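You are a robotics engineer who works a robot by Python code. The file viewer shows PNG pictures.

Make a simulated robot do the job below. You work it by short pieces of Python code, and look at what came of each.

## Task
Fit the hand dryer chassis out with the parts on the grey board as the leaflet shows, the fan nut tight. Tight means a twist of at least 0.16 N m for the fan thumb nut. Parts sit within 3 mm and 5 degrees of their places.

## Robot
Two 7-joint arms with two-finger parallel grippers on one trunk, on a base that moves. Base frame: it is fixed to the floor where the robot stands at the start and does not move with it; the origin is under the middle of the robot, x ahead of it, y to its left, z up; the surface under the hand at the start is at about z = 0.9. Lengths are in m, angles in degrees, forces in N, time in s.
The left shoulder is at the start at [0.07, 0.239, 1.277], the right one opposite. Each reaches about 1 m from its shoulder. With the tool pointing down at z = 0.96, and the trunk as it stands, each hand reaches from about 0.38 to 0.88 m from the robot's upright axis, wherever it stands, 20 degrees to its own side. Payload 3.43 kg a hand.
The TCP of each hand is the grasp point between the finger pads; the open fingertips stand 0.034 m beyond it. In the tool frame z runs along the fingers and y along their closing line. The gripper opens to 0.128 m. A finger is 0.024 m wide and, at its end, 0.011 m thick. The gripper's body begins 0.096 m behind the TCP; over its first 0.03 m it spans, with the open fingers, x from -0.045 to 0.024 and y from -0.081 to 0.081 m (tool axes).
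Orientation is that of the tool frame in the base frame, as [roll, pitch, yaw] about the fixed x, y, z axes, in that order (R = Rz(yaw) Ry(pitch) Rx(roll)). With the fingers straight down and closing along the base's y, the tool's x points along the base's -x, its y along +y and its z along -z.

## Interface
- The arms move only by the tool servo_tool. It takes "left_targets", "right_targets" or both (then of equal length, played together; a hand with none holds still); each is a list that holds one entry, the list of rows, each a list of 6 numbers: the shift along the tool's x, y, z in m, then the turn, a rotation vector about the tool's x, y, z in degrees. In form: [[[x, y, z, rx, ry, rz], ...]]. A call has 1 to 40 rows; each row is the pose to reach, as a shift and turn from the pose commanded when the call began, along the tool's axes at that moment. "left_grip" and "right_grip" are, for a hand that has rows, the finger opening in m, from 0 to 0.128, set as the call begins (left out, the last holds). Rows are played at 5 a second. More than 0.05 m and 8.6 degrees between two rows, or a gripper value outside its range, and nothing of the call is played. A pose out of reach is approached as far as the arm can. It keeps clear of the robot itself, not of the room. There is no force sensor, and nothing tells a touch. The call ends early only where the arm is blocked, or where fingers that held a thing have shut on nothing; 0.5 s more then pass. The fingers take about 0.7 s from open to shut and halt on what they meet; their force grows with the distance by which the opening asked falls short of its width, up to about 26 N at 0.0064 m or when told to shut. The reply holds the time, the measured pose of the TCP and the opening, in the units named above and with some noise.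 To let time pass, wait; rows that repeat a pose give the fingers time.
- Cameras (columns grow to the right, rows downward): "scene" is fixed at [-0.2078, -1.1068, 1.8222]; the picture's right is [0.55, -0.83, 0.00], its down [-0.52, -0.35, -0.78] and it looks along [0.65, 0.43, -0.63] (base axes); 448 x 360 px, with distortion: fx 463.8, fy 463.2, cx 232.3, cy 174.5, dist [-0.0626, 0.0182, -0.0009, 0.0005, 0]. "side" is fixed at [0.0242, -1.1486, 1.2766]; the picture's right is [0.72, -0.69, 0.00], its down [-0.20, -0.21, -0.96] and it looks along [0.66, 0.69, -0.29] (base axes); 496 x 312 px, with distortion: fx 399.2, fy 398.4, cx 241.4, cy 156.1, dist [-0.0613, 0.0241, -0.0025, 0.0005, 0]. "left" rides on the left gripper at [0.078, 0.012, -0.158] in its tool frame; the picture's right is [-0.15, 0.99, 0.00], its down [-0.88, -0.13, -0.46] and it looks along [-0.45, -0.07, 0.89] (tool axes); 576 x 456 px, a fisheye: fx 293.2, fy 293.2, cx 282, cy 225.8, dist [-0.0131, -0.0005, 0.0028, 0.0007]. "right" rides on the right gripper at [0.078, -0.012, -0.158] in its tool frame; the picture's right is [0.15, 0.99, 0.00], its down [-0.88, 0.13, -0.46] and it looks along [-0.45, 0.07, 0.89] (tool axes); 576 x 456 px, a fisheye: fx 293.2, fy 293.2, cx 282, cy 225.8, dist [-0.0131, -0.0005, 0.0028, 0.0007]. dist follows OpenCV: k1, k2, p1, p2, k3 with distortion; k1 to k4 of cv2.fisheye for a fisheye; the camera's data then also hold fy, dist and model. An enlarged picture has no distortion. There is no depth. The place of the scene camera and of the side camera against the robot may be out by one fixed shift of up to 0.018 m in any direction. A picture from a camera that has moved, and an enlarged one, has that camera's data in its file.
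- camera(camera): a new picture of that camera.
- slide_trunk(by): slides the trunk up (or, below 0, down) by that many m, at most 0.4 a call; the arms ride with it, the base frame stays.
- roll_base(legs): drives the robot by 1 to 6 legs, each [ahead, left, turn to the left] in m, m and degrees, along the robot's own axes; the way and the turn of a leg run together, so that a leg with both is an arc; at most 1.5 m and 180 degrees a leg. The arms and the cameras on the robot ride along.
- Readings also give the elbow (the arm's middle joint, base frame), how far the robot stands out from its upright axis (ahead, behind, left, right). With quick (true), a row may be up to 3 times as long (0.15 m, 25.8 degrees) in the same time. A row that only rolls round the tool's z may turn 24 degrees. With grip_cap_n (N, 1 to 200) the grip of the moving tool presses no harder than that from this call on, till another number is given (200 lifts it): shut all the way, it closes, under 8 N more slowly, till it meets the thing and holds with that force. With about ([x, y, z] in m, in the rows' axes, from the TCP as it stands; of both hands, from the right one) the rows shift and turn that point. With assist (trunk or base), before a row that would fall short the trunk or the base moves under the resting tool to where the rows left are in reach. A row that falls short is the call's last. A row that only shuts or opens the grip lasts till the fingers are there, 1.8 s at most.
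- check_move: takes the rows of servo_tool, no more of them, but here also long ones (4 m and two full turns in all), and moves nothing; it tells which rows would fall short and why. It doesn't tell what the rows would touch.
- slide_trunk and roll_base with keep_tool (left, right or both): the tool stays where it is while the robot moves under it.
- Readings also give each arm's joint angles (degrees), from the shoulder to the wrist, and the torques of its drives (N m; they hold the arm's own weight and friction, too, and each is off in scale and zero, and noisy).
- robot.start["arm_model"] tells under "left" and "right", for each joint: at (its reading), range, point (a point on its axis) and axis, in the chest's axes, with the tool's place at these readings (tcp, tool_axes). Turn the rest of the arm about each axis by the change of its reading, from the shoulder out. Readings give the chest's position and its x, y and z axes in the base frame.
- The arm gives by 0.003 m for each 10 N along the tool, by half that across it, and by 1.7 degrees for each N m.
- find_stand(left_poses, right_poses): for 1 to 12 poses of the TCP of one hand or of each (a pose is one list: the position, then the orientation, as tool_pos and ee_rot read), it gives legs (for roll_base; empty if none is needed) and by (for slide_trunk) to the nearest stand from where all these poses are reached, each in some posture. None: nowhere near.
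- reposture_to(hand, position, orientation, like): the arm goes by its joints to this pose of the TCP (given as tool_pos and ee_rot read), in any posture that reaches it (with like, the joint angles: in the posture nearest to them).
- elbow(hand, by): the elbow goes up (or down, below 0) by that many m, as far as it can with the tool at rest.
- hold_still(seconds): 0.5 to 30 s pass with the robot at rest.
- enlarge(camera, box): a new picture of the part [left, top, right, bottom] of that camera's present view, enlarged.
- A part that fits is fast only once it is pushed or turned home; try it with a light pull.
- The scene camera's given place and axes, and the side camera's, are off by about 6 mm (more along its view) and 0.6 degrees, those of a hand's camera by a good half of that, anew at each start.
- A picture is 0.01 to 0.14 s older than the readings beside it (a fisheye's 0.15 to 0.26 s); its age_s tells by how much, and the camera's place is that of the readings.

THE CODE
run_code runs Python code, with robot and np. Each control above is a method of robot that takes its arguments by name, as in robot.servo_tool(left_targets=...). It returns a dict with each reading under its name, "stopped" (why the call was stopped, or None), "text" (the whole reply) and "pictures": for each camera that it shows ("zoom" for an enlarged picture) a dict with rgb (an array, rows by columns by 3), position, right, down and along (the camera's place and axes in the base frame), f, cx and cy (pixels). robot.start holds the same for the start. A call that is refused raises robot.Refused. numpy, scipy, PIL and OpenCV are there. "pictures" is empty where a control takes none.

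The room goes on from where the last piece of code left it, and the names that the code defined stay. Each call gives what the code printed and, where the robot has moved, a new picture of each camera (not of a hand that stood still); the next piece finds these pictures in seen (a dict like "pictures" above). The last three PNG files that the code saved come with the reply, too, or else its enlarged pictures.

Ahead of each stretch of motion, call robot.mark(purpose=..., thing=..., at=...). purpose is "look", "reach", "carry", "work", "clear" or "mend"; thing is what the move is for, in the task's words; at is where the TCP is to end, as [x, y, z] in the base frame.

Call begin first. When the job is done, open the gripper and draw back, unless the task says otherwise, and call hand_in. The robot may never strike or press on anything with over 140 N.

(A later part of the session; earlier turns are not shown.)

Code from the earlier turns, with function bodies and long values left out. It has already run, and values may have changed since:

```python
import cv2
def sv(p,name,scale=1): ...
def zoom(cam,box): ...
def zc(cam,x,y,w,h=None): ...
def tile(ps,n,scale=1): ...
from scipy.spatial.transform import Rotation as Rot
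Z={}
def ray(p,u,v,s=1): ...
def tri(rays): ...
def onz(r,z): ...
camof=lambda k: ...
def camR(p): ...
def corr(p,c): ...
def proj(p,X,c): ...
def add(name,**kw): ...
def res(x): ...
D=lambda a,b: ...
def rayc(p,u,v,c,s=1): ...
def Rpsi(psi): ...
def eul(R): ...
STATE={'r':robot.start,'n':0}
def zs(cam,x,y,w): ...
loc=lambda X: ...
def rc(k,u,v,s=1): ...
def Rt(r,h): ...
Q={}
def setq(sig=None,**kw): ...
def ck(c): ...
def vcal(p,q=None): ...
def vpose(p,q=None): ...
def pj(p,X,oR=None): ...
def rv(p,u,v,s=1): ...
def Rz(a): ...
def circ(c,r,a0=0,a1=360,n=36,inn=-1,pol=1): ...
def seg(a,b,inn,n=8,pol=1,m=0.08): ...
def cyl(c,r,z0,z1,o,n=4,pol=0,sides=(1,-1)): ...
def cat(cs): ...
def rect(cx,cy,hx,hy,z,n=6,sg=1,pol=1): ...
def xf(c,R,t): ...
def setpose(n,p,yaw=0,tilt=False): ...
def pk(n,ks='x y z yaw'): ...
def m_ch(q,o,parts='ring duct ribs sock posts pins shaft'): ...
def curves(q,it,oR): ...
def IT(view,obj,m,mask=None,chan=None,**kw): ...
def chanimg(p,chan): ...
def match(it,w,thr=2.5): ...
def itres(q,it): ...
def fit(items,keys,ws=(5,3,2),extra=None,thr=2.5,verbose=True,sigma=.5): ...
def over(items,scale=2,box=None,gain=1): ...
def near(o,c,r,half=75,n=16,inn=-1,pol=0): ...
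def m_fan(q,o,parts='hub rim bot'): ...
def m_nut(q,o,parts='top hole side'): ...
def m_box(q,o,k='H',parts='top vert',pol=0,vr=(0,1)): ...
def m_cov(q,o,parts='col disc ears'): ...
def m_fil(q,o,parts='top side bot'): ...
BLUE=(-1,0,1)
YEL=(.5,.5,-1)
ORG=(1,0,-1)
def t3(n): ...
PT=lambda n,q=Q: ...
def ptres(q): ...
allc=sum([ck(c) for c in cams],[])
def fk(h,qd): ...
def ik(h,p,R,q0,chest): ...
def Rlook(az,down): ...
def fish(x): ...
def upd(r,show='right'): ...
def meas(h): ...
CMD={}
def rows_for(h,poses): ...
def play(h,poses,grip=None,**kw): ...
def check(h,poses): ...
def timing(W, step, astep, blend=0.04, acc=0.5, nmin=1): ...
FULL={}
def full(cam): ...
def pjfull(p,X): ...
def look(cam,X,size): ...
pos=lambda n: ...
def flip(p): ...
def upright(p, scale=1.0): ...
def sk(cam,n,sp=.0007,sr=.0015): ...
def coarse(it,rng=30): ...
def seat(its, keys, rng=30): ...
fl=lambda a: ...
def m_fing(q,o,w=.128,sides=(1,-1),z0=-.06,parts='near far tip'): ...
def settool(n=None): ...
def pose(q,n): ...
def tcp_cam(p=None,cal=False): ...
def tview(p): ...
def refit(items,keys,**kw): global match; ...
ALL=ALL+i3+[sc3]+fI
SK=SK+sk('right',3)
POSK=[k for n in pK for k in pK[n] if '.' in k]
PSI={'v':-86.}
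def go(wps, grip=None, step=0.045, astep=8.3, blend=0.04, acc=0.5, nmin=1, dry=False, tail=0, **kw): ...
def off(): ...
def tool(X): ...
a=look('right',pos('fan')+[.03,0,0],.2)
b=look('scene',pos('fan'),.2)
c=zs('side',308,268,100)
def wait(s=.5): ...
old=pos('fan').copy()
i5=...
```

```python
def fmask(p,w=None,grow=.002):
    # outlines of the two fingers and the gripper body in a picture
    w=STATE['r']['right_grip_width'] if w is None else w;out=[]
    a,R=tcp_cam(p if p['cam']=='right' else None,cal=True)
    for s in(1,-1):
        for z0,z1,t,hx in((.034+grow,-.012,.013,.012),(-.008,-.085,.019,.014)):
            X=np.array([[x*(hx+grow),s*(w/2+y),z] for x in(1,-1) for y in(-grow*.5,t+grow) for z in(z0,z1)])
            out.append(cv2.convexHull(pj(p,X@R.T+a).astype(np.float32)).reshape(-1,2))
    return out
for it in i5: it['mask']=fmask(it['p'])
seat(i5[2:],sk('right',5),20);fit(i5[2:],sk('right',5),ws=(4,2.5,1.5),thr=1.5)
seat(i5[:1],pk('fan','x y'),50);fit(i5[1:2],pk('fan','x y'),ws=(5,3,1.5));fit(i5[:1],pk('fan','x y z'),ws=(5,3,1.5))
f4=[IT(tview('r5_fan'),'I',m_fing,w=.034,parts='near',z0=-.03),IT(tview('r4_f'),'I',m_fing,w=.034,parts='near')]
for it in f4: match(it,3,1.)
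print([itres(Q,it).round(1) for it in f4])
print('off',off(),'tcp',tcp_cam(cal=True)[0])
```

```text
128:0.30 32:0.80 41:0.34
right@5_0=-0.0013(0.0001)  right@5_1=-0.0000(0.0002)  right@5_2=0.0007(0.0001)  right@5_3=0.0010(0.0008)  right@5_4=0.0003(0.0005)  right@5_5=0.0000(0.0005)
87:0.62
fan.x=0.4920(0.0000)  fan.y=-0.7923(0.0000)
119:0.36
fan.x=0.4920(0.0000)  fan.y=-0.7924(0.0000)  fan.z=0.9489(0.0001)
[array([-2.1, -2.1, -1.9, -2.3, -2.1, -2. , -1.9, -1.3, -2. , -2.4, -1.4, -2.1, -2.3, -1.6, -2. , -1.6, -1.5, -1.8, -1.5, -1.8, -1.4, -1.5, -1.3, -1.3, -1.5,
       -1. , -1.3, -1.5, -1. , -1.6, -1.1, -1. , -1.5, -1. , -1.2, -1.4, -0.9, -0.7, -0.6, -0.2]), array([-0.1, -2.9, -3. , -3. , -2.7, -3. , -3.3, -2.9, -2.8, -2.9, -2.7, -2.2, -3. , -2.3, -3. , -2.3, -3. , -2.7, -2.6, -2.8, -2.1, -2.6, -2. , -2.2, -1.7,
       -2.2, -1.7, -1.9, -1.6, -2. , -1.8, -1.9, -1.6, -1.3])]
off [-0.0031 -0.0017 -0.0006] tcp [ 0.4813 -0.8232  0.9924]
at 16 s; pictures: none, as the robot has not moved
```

```python
setpose('fan0',old)
for it in ALL:
    if it['obj']=='fan': it['obj']='fan0'
ALL=ALL+i5+f4;SK=SK+sk('right',5);POSK=POSK+pk('fan0','x y z')
refit(ALL,pk('ch')+allc+SK+POSK+['fx','fy'],sigma=1.,verbose=False)
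def show(ks): print('  '.join(f'{k}={Q[k]:.4f}' for k in ks))
show(pk('ch')+ck('right')+sk('right',3)+sk('right',5)+pk('fan')+['fx','fy']);print(off())
f=pos('fan');o=off()*[.7,.7,1]
robot.mark(purpose='reach',thing='fan wheel',at=fl([f[0],f[1],f[2]+.016]))
r=go([f+[0,0,.0435]-o,f+[0,0,.016]-o],step=.012,blend=.007)
Z['r6_fan']=look('right',pos('fan')-[0,0,.01],.11)
i6=[IT('r6_fan','fan',m_fan,chan=BLUE,mask=fmask(Z['r6_fan']))]
seat(i6,sk('right',6),20);fit(i6,sk('right',6),ws=(4,2.5,1.5),thr=1.5)
print('off',off(),'tcp-fan',tcp_cam(cal=True)[0]-pos('fan'))
sv(over(i6,1.3),'a.png')
```

```text
ch.x=0.7053  ch.y=-0.1906  ch.z=0.9577  ch.yaw=4.0427  right0=-0.0007  right1=-0.0009  right2=0.0037  right3=-0.0018  right4=-0.0035  right5=0.0045  right@3_0=0.0001  right@3_1=0.0006  right@3_2=0.0008  right@3_3=0.0012  right@3_4=-0.0023  right@3_5=-0.0002  right@5_0=-0.0008  right@5_1=-0.0002  right@5_2=0.0002  right@5_3=0.0005  right@5_4=-0.0001  right@5_5=-0.0005  fan.x=0.4925  fan.y=-0.7925  fan.z=0.9480  fan.yaw=0.0000  fx=0.0118  fy=0.0012
[-0.0028 -0.0013 -0.0002]
[6] t=17.6 right [0.494, -0.7909, 0.9636] [-179.8, 0.0, 94.1] w 0.0342 q [61.3, 82.1, -69.9, 102.9, -95.6, 82.7, -73.7] tau [14.76, 9.09, 9.34, 4.39, 0.06, -0.19, 0.27]
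 rows 6 cmd [ 0.4944 -0.7916  0.9641] -86.0 cam-cmd mm [ 0.6105 -1.0168 -1.4389] read-cmd [-0.44    0.6508 -0.5314] rot [-0.0635  0.3204  0.0316]
102:0.63
right@6_0=-0.0007(0.0002)  right@6_1=0.0012(0.0002)  right@6_2=-0.0033(0.0001)  right@6_3=0.0031(0.0008)  right@6_4=-0.0005(0.0011)  right@6_5=-0.0000(0.0014)
off [-0.0003 -0.0003  0.0018] tcp-fan [0.0016 0.0006 0.0179]
at 18 s; pictures: scene, right, side, a.png
```

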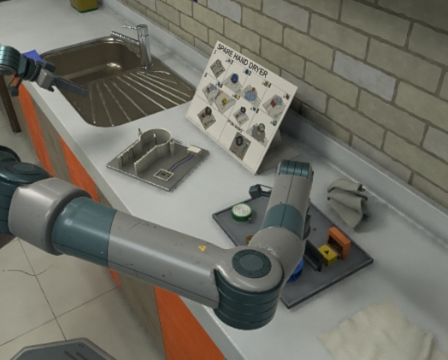

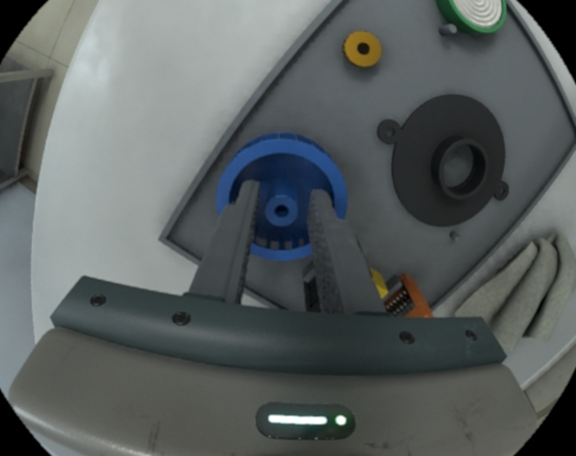

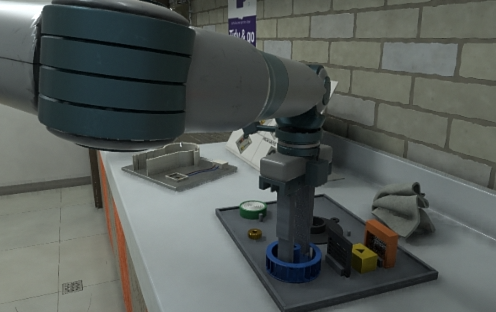

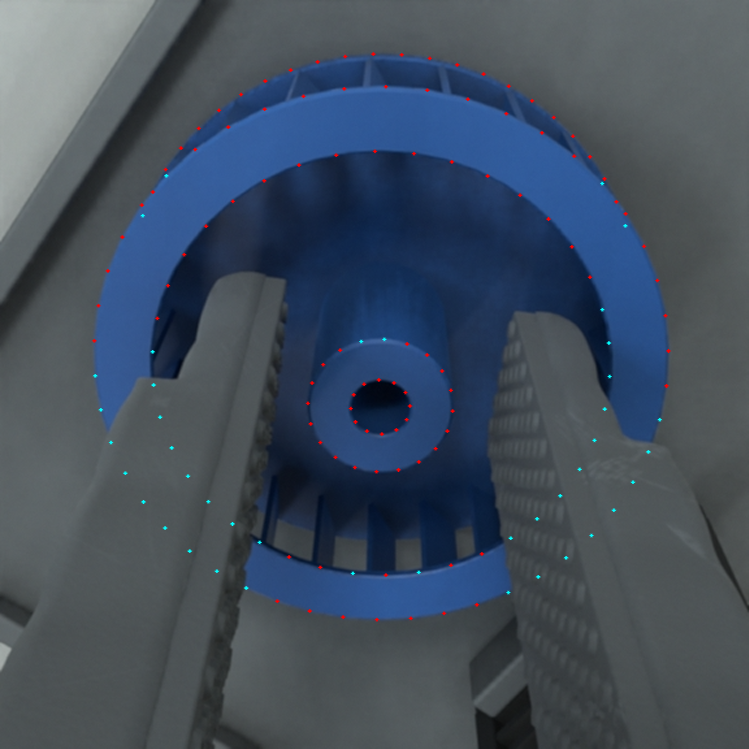

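```python
def grip(w,d=(0,0,0),**kw): return go([CMD['right'][0]+np.array(d)],grip=w,**kw)
r=grip(0.)
assert .017<r['right_grip_width']<.024
c=pos('ch');p=CMD['right'][0]
robot.mark(purpose='carry',thing='fan wheel',at=fl([c[0],c[1],c[2]+.014]))
wp=[[p[0],p[1],1.06],[c[0],c[1],1.065],[c[0],c[1],1.034]]
T=go(wp,dry=True,acc=.34)
```

```text
[7] t=18.2 right [0.4936, -0.7912, 0.9636] [-179.8, 0.0, 94.1] w 0.0198 q [61.2, 82.2, -69.9, 102.9, -95.6, 82.7, -73.8] tau [14.53, 9.2, 9.18, 4.32, 0.09, -0.12, 0.25]
 rows 1 cmd [ 0.4944 -0.7916  0.9641] -86.0 cam-cmd mm [ 0.2149 -1.2814 -1.5557] read-cmd [-0.84    0.3508 -0.5314] rot [-0.0522  0.3257  0.0458]
19
every row is in reach
at 18 s; pictures: scene, right, side
```

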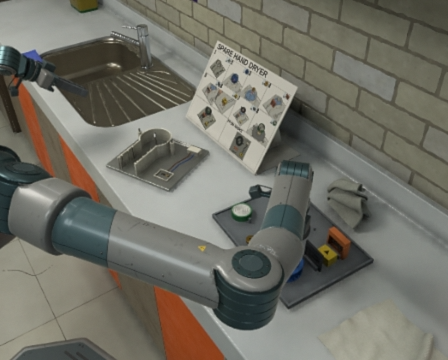

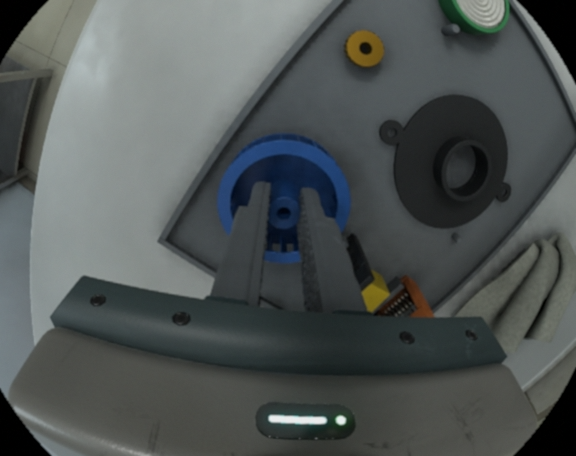

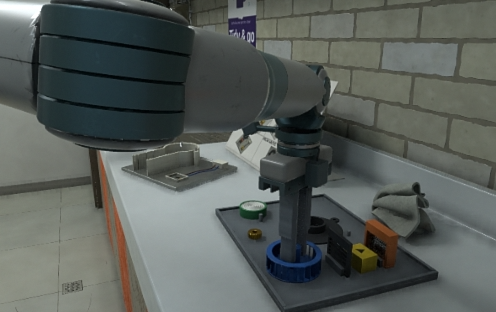

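```python
r=go(wp,acc=.34);wait(.5)
n=STATE['n']
setpose('fan',tool([0,0,.016]),0,tilt=True)
c=pos('ch')
Z['rA']=look('right',c+[-.02,0,.01],.19);Z['lA']=look('left',c+[0,0,.02],.15);Z['sdA']=look('side',c+[-.02,0,.01],.2);Z['scA']=look('scene',c+[-.02,0,.01],.2)
sv(over([IT('rA','fan',m_fan),IT('rA','ch',m_ch)],1.7),'a.png');sv(flip(over([IT('lA','fan',m_fan),IT('lA','ch',m_ch)],1.7)),'b.png')
sv(tile([over([IT(k,'fan',m_fan),IT(k,'ch',m_ch)],1.5) for k in('sdA','scA')],2),'c.png')
```

```text
[8] t=23.2 right [0.7071, -0.1905, 1.0329] [180.0, 0.0, 94.0] w 0.0198 q [85.0, 6.6, -81.7, 69.1, -97.7, 95.1, -32.3] tau [35.03, -2.25, 8.79, 4.71, 0.19, -0.11, 0.2]
 rows 19 cmd [ 0.7053 -0.1906  1.034 ] -86.0 cam-cmd mm [ 0.1345 -1.9257 -0.1145] read-cmd [ 1.7904  0.1343 -1.1   ] rot [ 0.0254 -0.0654 -0.0956]
[9] t=23.7 right [0.7071, -0.1904, 1.0328] [180.0, 0.0, 94.0] w 0.0198 q [85.0, 6.6, -81.7, 69.0, -97.7, 95.1, -32.3] tau [35.78, -2.38, 8.74, 4.8, 0.12, -0.15, 0.25]
 cam-cmd mm [ 0.1525 -1.7914 -0.1915] read-cmd [ 1.7904  0.2343 -1.2   ] rot [ 0.002  -0.038  -0.1004]
at 24 s; pictures: scene, right, side, a.png, b.png, c.png
```

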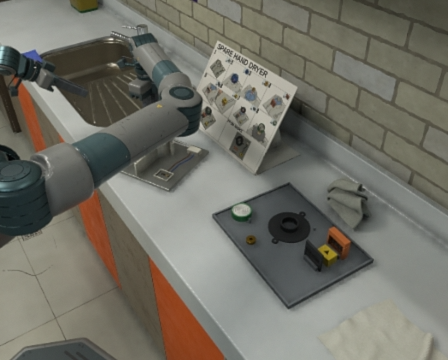

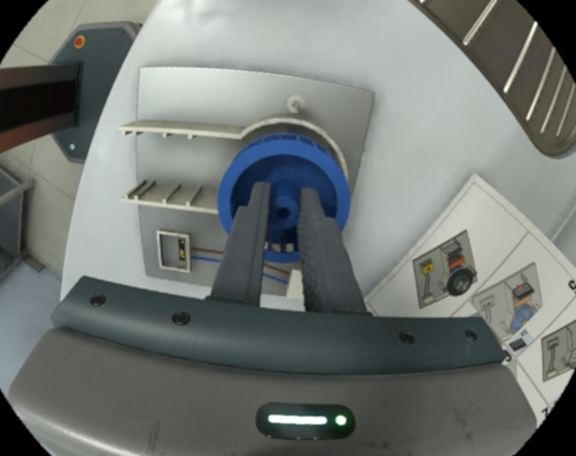

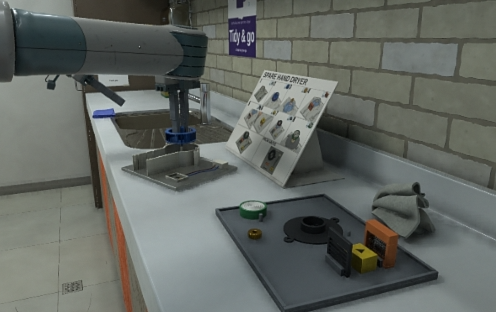

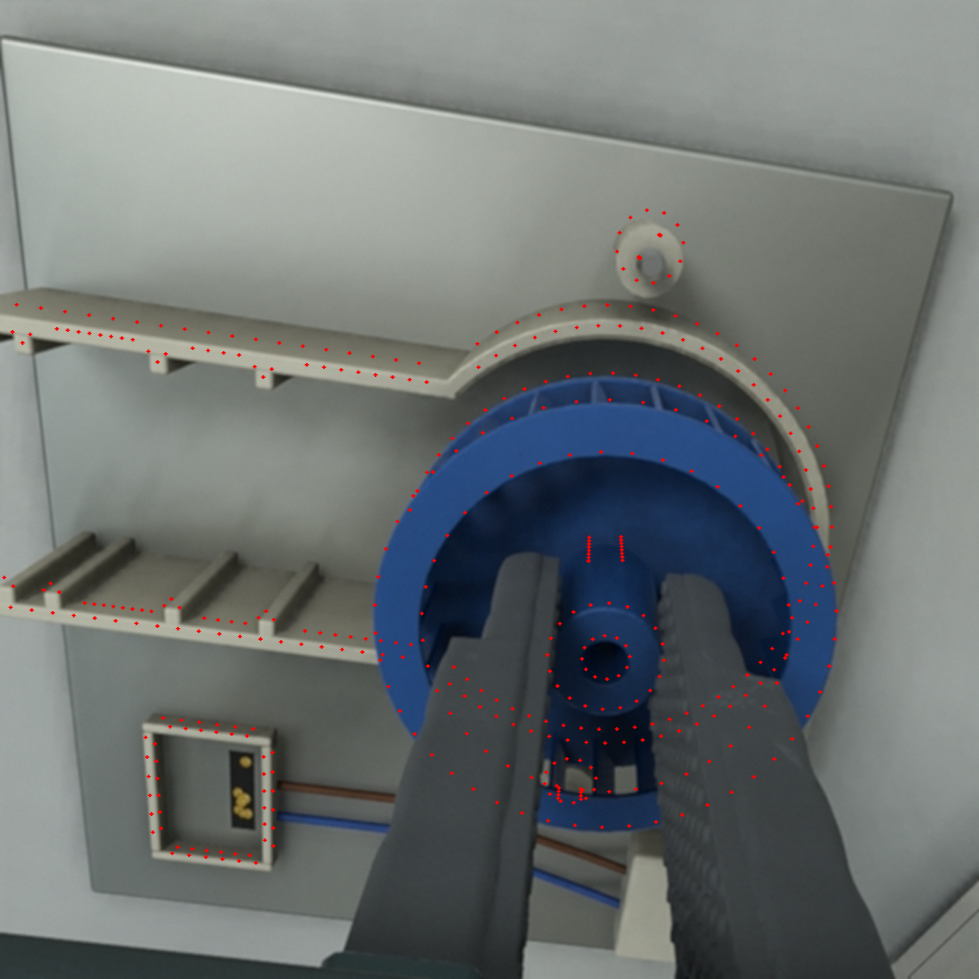

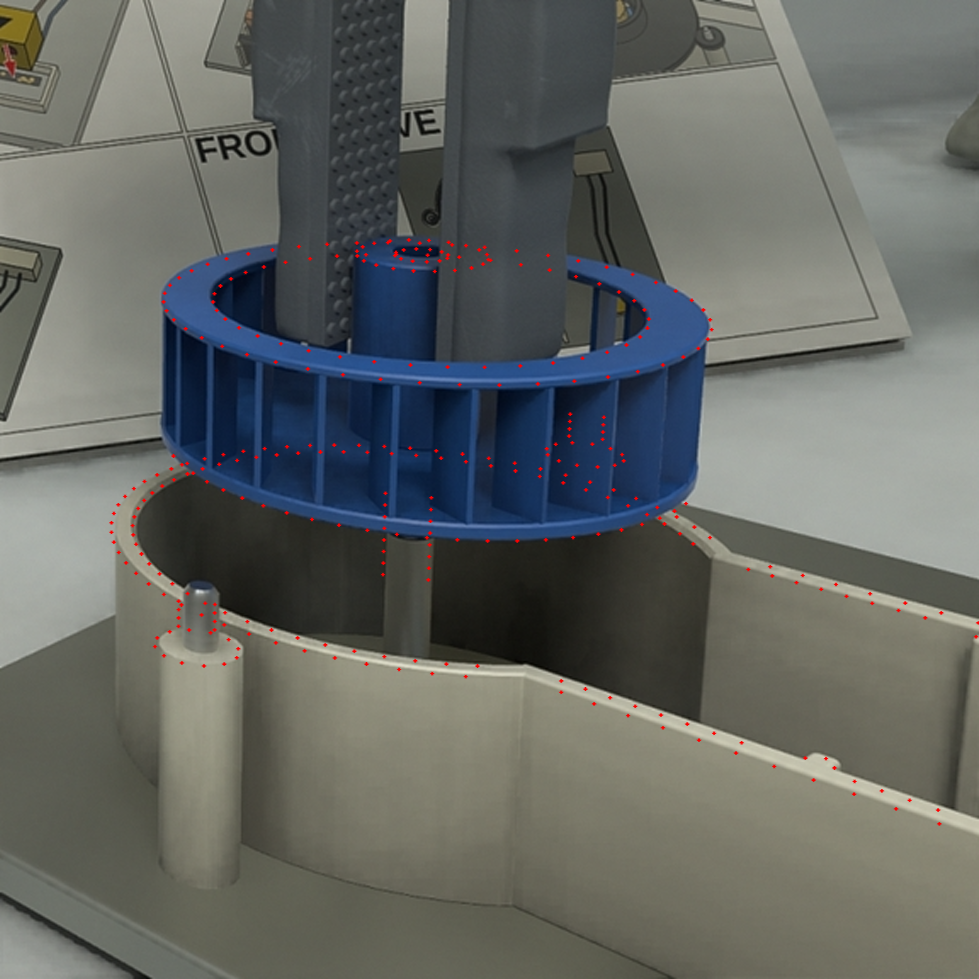

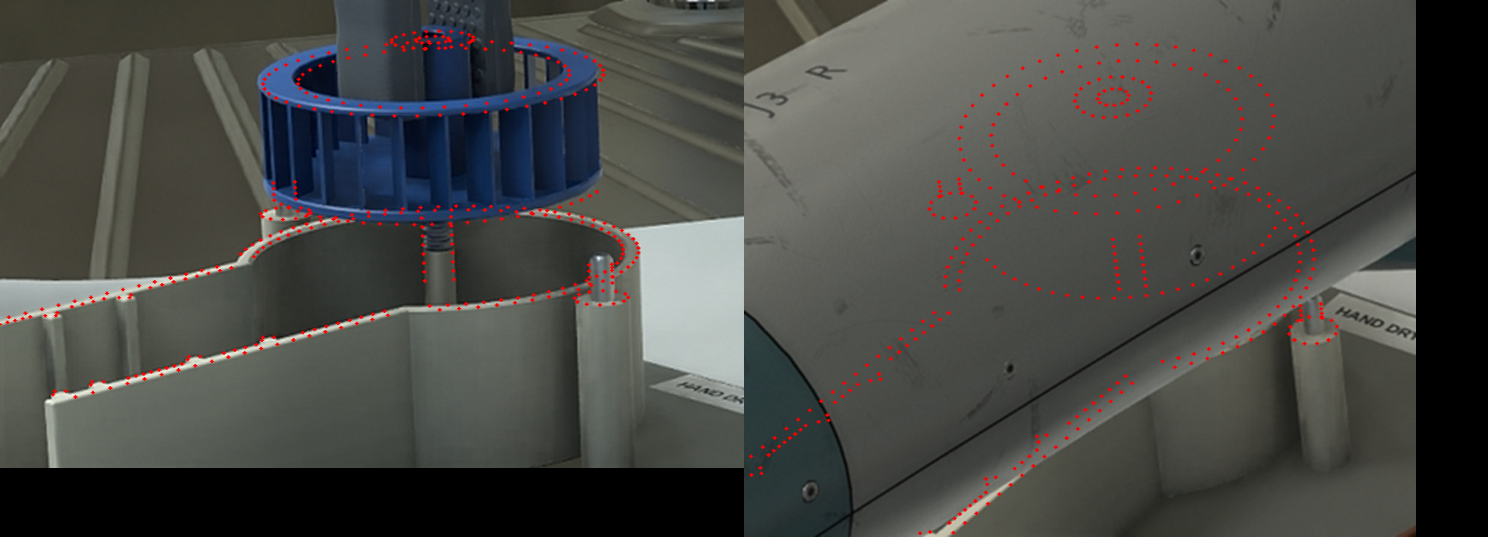

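```python
def hull(p,obj,pts):
    R,t=pose(Q,obj);return cv2.convexHull(pj(p,np.array(pts)@R.T+t).astype(np.float32)).reshape(-1,2)
def cylpts(r,z0,z1,g=.002,c=(0,0)): return [[c[0]+(r+g)*np.cos(a),c[1]+(r+g)*np.sin(a),z] for a in np.linspace(0,6.283,32) for z in(z0-g,z1+g)]
def boxpts(k,g=.002): return [[a*(Q[k+'x']+g),b*(Q[k+'y']+g),z] for a in(1,-1) for b in(1,-1) for z in(g,-Q[k+'h']-g)]
def omask(p,*objs):
    out=[]
    for o in objs:
        if o=='fan': out+=[hull(p,o,cylpts(Q['fro'],-Q['fh'],Q['frz']))]
        elif o=='nut': out+=[hull(p,o,cylpts(Q['nr'],-.012,0))]
        elif o=='fil': out+=[hull(p,o,cylpts(Q['Fo'],-Q['Fh'],0))]
        elif o=='cov': out+=[hull(p,o,cylpts(Q['cR'],-.0195,-.016)),hull(p,o,cylpts(Q['cro'],-.016,0))]+[hull(p,o,cylpts(Q['cer'],-.0195,-.016,c=(0,s*.066))) for s in(1,-1)]
        else: out+=[hull(p,o,boxpts({'hea':'H','gri':'G','sen':'S'}[o]))]
    return out
def chitems(views,objs,parts=None):
    return [IT(k,'ch',m_ch,mask=fmask(Z[k])+omask(Z[k],*objs),parts=parts or {'right':'ring duct ribs sock posts','left':'ring duct ribs posts pins shaft','side':'ring duct sock posts pins shaft','scene':'ring duct ribs sock posts pins'}[Z[k]['cam']]) for k in views]
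LASTL={'n':2}
def stk():
    n=STATE['n'];return sk('right',n,.001,.002)+sk('left',n,.001,.002)
def seatch(ci,rng=14):
    for cam in('right','left'):
        its=[i for i in ci if i['p']['cam']==cam]
        if its: seat(its,sk(cam,its[0]['p']['n']),rng)
def rel(obj,X=(0,0,0)):
    R,t=pose(Q,obj);Rc,tc=pose(Q,'ch');return (R@np.array(X,float)+t-tc)@Rc
ks=stk();ci=chitems(['rA','lA','sdA'],['fan']);seatch(ci);fit(ci,ks,ws=(3,1.5))
fi=[IT(k,'fan',m_fan,chan=BLUE,mask=fmask(Z[k]),parts='hub rim bot' if k=='rA' else 'rim bot') for k in('rA','lA','sdA')]
seat(fi,pk('fan','x y z'),12);fit(ci+fi,ks+pk('fan','x y z rx ry'),ws=(3,2,1.5))
print('fan top',rel('fan')*1000,'bottom',rel('fan',[0,0,-Q['fh']])*1000,'off',off())
sv(over([ci[0],fi[0]],1.7),'a.png');sv(flip(over([ci[1],fi[1]],1.7)),'b.png');sv(over([ci[2],fi[2]],2),'c.png')
```

```text
191:0.26 106:0.52 158:0.76
right@9_0=-0.0004(0.0003)  right@9_1=-0.0023(0.0002)  right@9_2=-0.0011(0.0002)  right@9_3=0.0006(0.0008)  right@9_4=0.0035(0.0010)  right@9_5=-0.0021(0.0006)  left@9_0=0.0014(0.0004)  left@9_1=-0.0006(0.0004)  left@9_2=-0.0008(0.0004)  left@9_3=-0.0013(0.0008)  left@9_4=-0.0004(0.0009)  left@9_5=-0.0003(0.0007)
191:0.27 104:0.58 158:0.76 86:0.37 66:0.72 67:0.75
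right@9_0=-0.0001(0.0002)  right@9_1=-0.0023(0.0002)  right@9_2=-0.0010(0.0001)  right@9_3=0.0010(0.0006)  right@9_4=0.0023(0.0006)  right@9_5=-0.0027(0.0004)  left@9_0=0.0011(0.0003)  left@9_1=0.0002(0.0004)  left@9_2=-0.0007(0.0003)  left@9_3=0.0001(0.0008)  left@9_4=-0.0003(0.0009)  left@9_5=0.0016(0.0006)  fan.x=0.7050(0.0000)  fan.y=-0.1903(0.0000)  fan.z=1.0187(0.0000)  fan.rx=0.1722(0.0556)  fan.ry=-0.5917(0.0552)
fan top [-0.2432  0.3577 61.0259] bottom [ 0.1685  0.4466 21.8661] off [-0.0001  0.0009 -0.0005]
at 24 s; pictures: a.png, b.png, c.png
```

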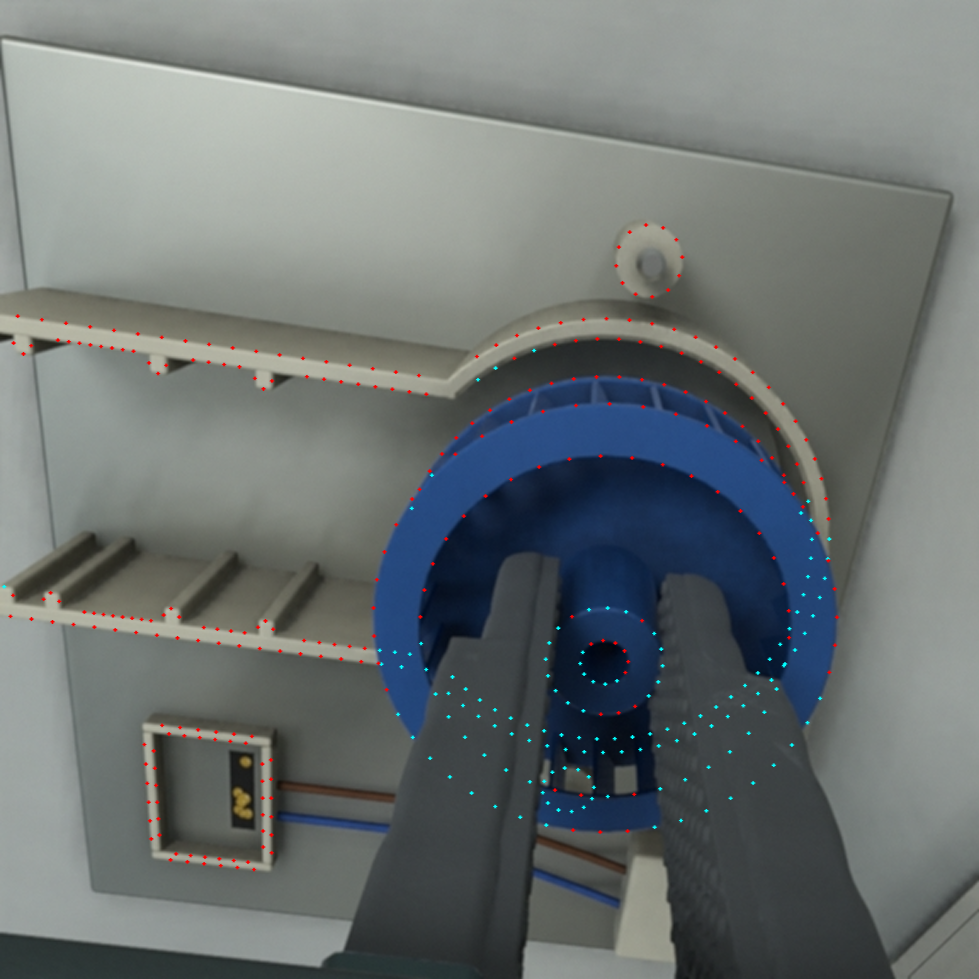

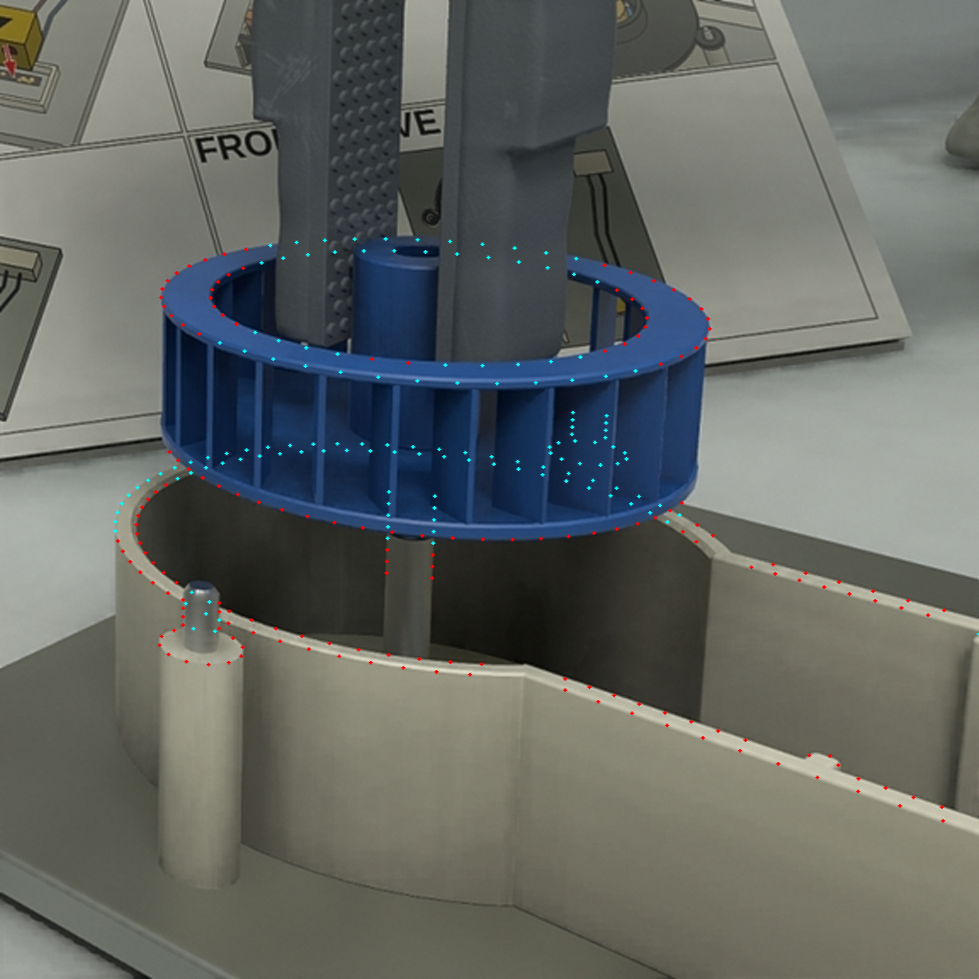

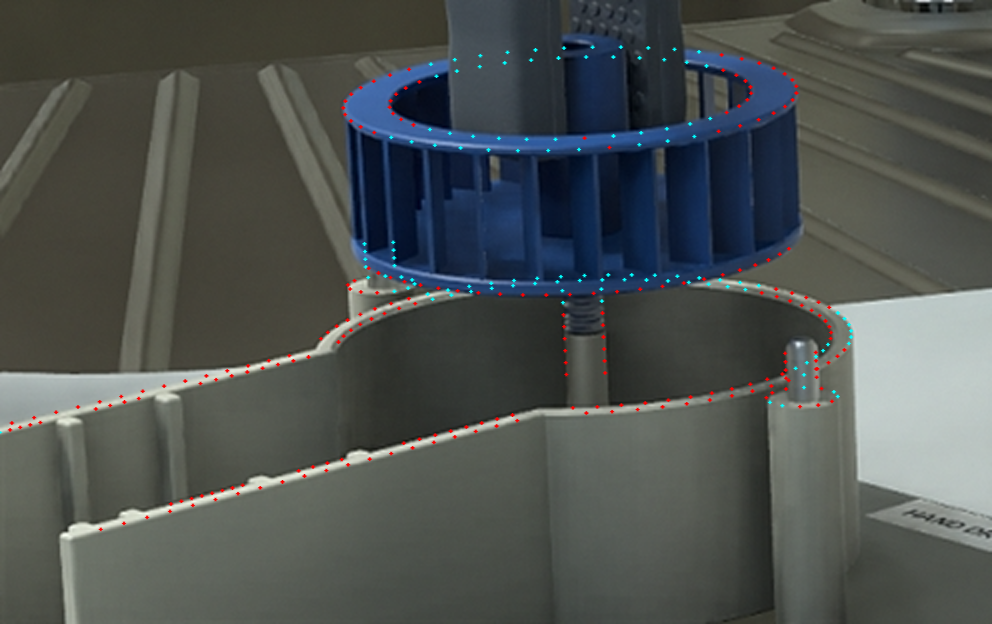

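```python
def dmove(d,dpsi=0,**kw): return go([[*(CMD['right'][0]+np.array(d)),PSI['v']+dpsi]],**kw)
def inhand(obj):
    a,R=tcp_cam(cal=True);return (pos(obj)-a)@R
ih=inhand('fan');print(ih)
r=dmove([0,-.0004,-.018],step=.005)
def fanfit():
    global ci,fi
    setpose('fan',tool(ih),0,tilt=True);c=pos('ch')
    Z['rA']=look('right',c+[-.02,0,.01],.17);Z['lA']=look('left',c+[0,0,.01],.15);Z['sdA']=look('side',c+[-.02,0,.0],.2)
    ks=stk();ci=chitems(['rA','lA','sdA'],['fan']);seatch(ci);fit(ci,ks,ws=(3,1.5),verbose=False)
    fi=[IT(k,'fan',m_fan,chan=BLUE,mask=fmask(Z[k]),parts='hub rim' if k=='rA' else 'rim') for k in('rA','lA','sdA')]
    seat(fi,pk('fan','x y z'),20);fit(ci+fi,ks+pk('fan','x y z rx ry'),ws=(3,2,1.5))
    print('fan top',rel('fan')*1000,'bottom',rel('fan',[0,0,-Q['fh']])*1000,'off',off(),'in hand',inhand('fan'))
    sv(tile([over([ci[0],fi[0]],1.2),flip(over([ci[1],fi[1]],1.2))],2),'a.png');sv(over([ci[2],fi[2]],1.6),'b.png')
fanfit()
```

```text
[-0.0005 -0.0002  0.0148]
[10] t=25.3 right [0.7062, -0.1907, 1.0149] [-179.9, 0.0, 94.0] w 0.0198 q [83.7, 6.6, -82.4, 68.9, -98.6, 93.9, -32.5] tau [35.29, -2.92, 8.57, 4.64, 0.11, -0.07, 0.21]
 rows 5 cmd [ 0.7053 -0.191   1.016 ] -86.0 cam-cmd mm [-0.4383 -0.9334 -1.1186] read-cmd [ 0.8904  0.3343 -1.1   ] rot [0.0095 0.02   0.0258]
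180:0.26 93:0.51 125:0.52 68:0.37 45:0.59 39:0.56
right@10_0=-0.0007(0.0002)  right@10_1=-0.0013(0.0002)  right@10_2=-0.0014(0.0001)  right@10_3=-0.0006(0.0007)  right@10_4=0.0040(0.0006)  right@10_5=0.0004(0.0004)  left@10_0=0.0011(0.0004)  left@10_1=0.0001(0.0004)  left@10_2=-0.0004(0.0003)  left@10_3=0.0004(0.0008)  left@10_4=-0.0002(0.0010)  left@10_5=0.0008(0.0006)  fan.x=0.7044(0.0000)  fan.y=-0.1907(0.0000)  fan.z=1.0010(0.0000)  fan.rx=0.1312(0.0652)  fan.ry=-0.3409(0.0641)
fan top [-0.8693 -0.0494 43.3461] bottom [-0.6306  0.0237  4.1848] off [-0.0008  0.0007 -0.0004] in hand [-0.0004 -0.0001  0.0146]
at 25 s; pictures: scene, right, side, a.png, b.png
```

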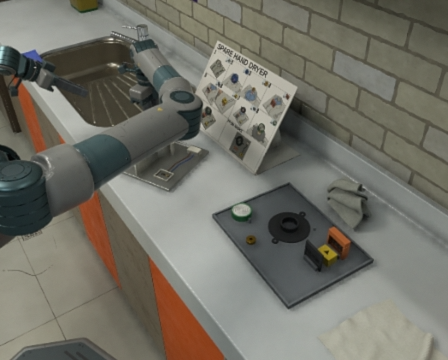

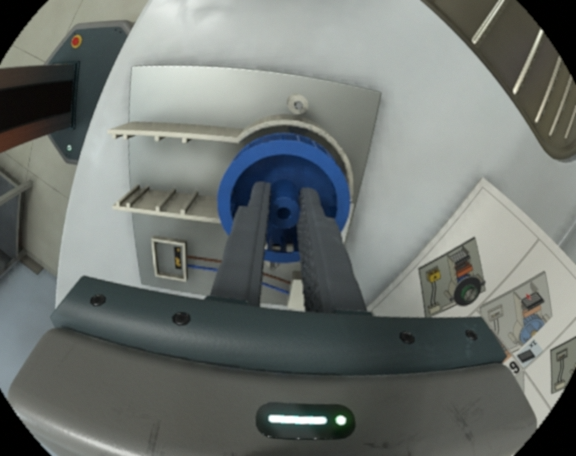

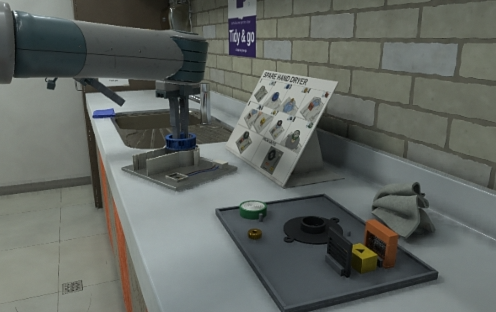

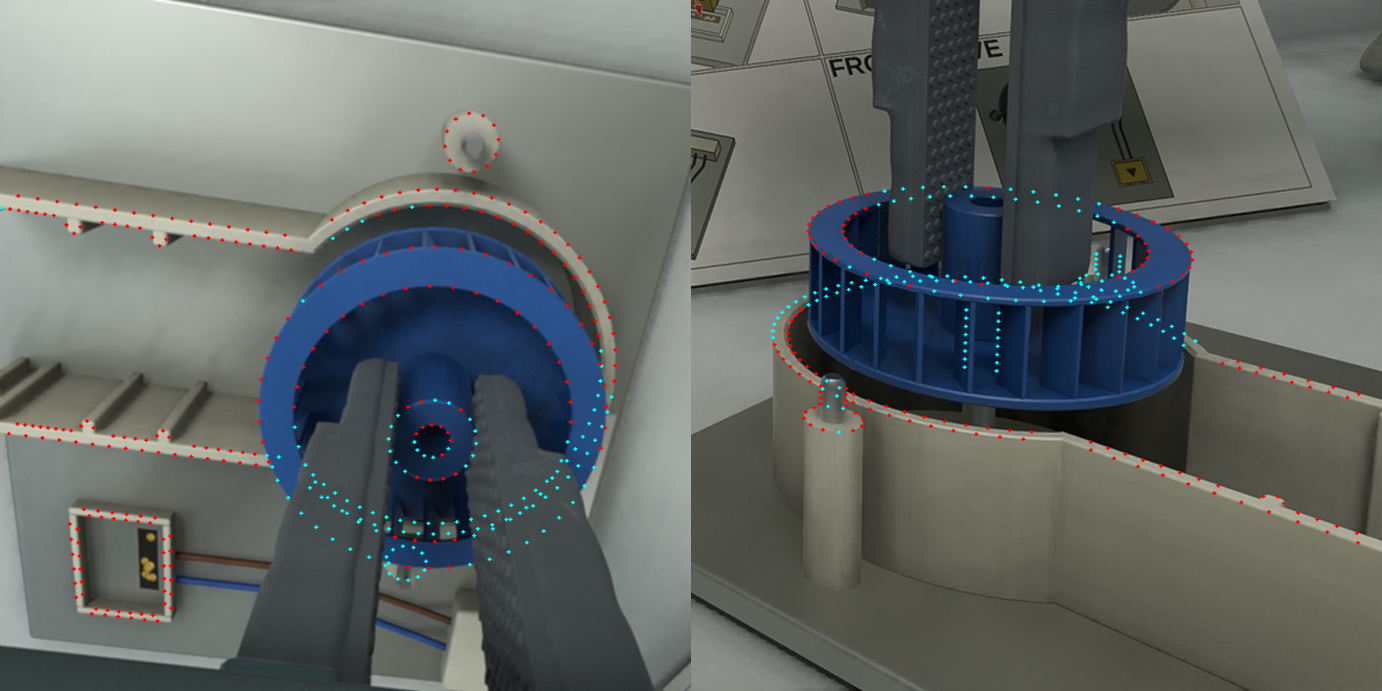

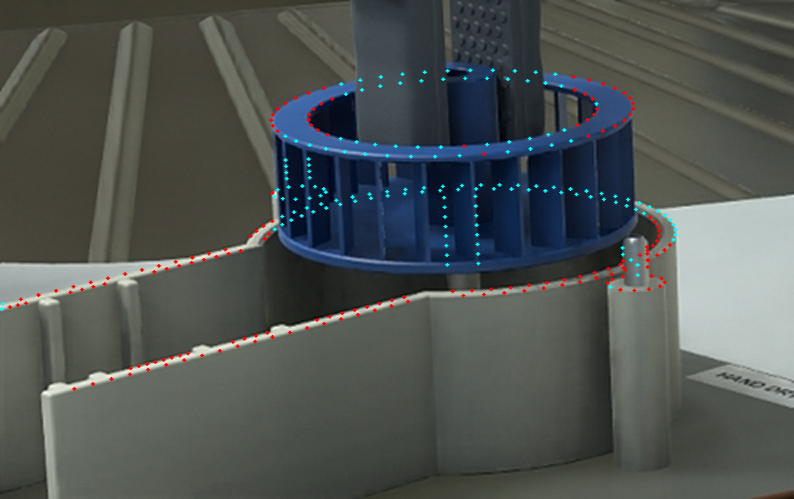

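```python
p=CMD['right'][0]
r=go([p+[.0007,0,-.01],p+[.0009,0,-.0473]],step=.008,blend=.003,acc=.34)
fanfit()
```

```text
[11] t=27.1 right [0.7053, -0.1907, 0.9756] [180.0, 0.0, 94.1] w 0.0198 q [80.7, 6.3, -84.1, 67.7, -100.6, 90.8, -33.3] tau [25.44, -3.63, 5.45, 5.17, 0.48, -0.29, 0.24]
 rows 8 cmd [ 0.7062 -0.191   0.9687] -86.0 cam-cmd mm [-0.3738 -0.9991  5.7236] read-cmd [-0.9096  0.3343  6.9   ] rot [-0.0489 -0.1926  0.0098]
187:0.30 77:0.69 116:0.72 64:0.58 39:0.49 30:0.47
right@11_0=-0.0004(0.0001)  right@11_1=-0.0017(0.0002)  right@11_2=-0.0015(0.0001)  right@11_3=0.0019(0.0009)  right@11_4=0.0014(0.0007)  right@11_5=-0.0016(0.0004)  left@11_0=0.0009(0.0005)  left@11_1=0.0001(0.0004)  left@11_2=-0.0011(0.0003)  left@11_3=0.0047(0.0007)  left@11_4=0.0001(0.0012)  left@11_5=0.0021(0.0009)  fan.x=0.7051(0.0000)  fan.y=-0.1903(0.0000)  fan.z=0.9601(0.0000)  fan.rx=0.1228(0.0882)  fan.ry=-0.2627(0.0717)
fan top [-0.1944  0.3832  2.3686] bottom [ -0.0093   0.4542 -36.7931] off [-0.0011  0.0014  0.0061] in hand [-0.0006 -0.0001  0.0148]
at 27 s; pictures: scene, right, side, a.png, b.png
```

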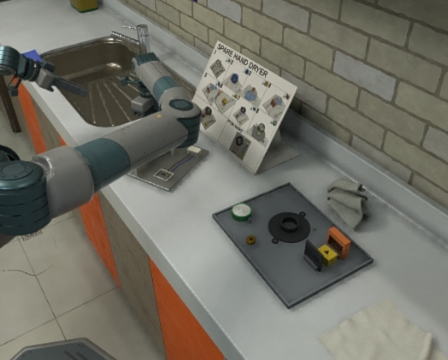

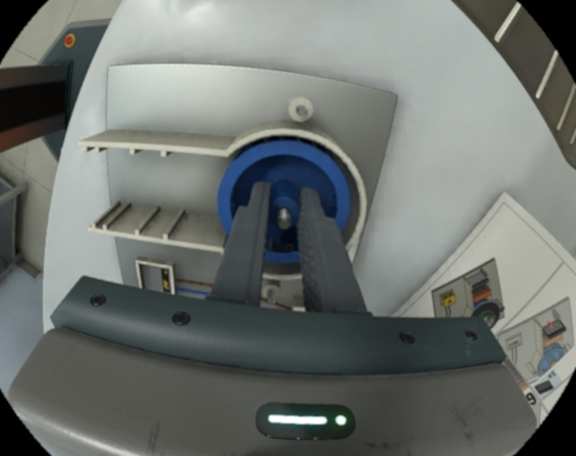

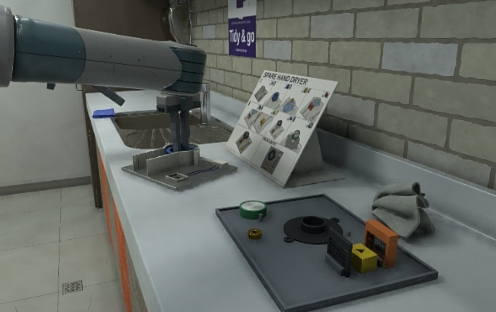

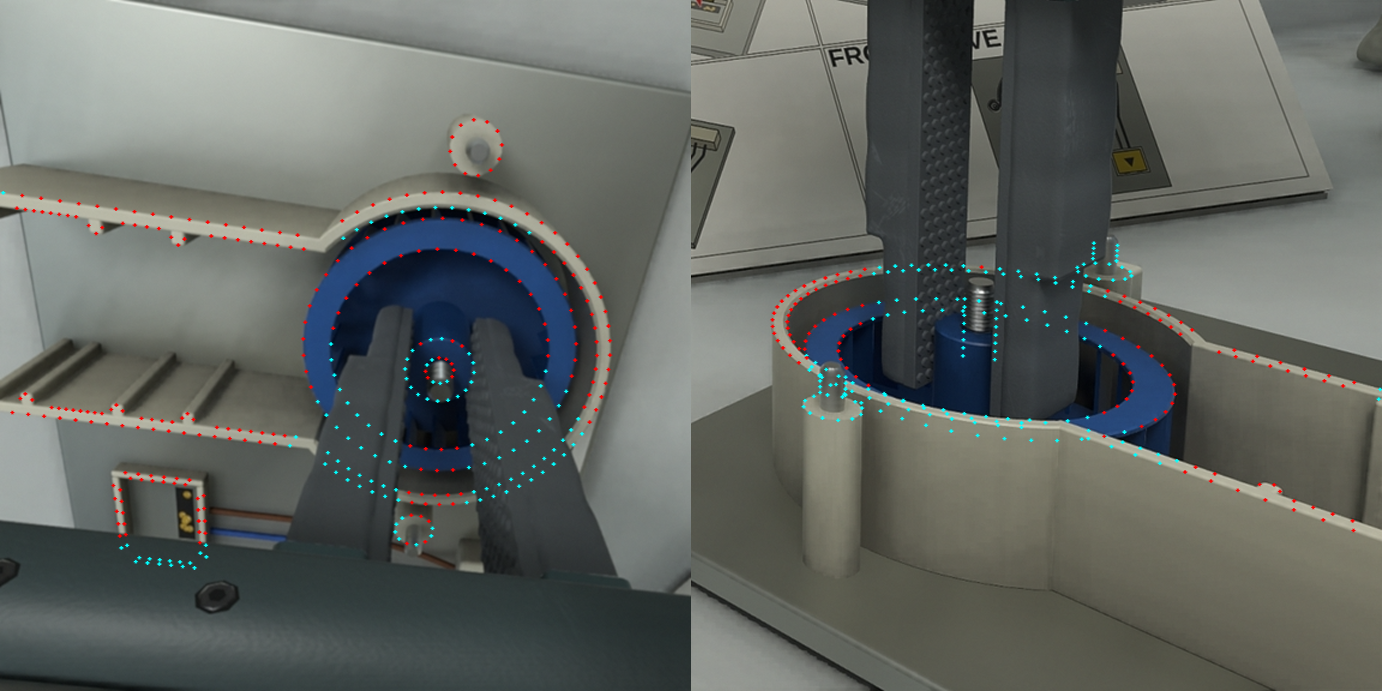

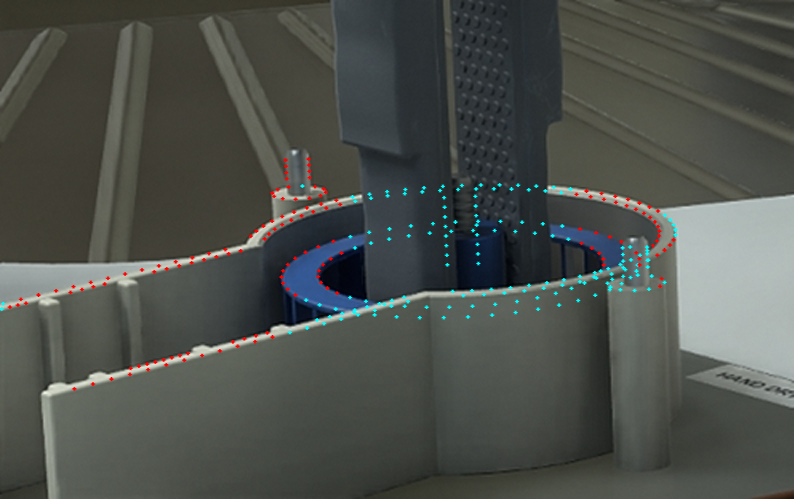

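```python
setq(bz=-.037,br=.022)
def m_boss(q,o): return circ([0,0,q['bz']],q['br'],-80,80,30,-1,-1)
bi=[IT(k,'ch',m_boss) for k in('l_a','l1_a','r_b')]
fit(bi,['bz','br'],ws=(5,3,2),thr=1)
print('shaft top',(tri([rv('l_a',231,343),rv('sd_a',819,120,2.5)])[0]-pos('ch'))*1000, 'pin top',(tri([rv('l_a',510,281),rv('sd_a',616,84,2.5)])[0]-pos('ch'))*1000,
 'plate',(tri([rv('l_ch',194,468,2),rv('sd_ch',554,566,2.3)])[0]-pos('ch'))*1000)
robot.mark(purpose='work',thing='fan wheel',at=fl(CMD['right'][0]+[0,0,.0085]))
r=dmove([0,0,.0085],step=.004)
fanfit()
```

```text
25:0.61 24:0.63 22:0.59
bz=-0.0377(0.0001)  br=0.0222(0.0000)
shaft top [-0.4393 -0.0594 15.4499] pin top [-4.6787 65.8598 11.8831] plate [-142.215  -169.7704  -46.461 ]
[12] t=28.3 right [0.7069, -0.1914, 0.9776] [-179.9, 0.0, 94.0] w 0.0198 q [81.0, 6.3, -84.0, 67.6, -100.3, 91.1, -33.3] tau [36.71, -3.23, 9.08, 4.79, -0.06, -0.48, 0.26]
 rows 4 cmd [ 0.7062 -0.191   0.9772] -86.0 cam-cmd mm [ 1.7038 -1.025   0.7007] read-cmd [ 0.6904 -0.3657  0.4   ] rot [-0.0576 -0.0786  0.0036]
191:0.29 82:0.70 113:0.70 66:0.56 43:0.54 34:0.85
right@12_0=-0.0019(0.0001)  right@12_1=-0.0027(0.0002)  right@12_2=0.0009(0.0001)  right@12_3=0.0033(0.0009)  right@12_4=0.0021(0.0007)  right@12_5=-0.0015(0.0004)  left@12_0=-0.0001(0.0005)  left@12_1=-0.0002(0.0004)  left@12_2=-0.0013(0.0003)  left@12_3=0.0011(0.0007)  left@12_4=-0.0006(0.0011)  left@12_5=0.0019(0.0008)  fan.x=0.7057(0.0000)  fan.y=-0.1903(0.0000)  fan.z=0.9618(0.0000)  fan.rx=0.4577(0.0832)  fan.ry=-0.1310(0.0760)
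fan top [0.4615 0.2905 4.1055] bottom [  0.5729   0.5963 -35.0553] off [-0.0003  0.0011 -0.0016] in hand [-0.0004 -0.0002  0.0138]
at 28 s; pictures: scene, side, a.png, b.png
```

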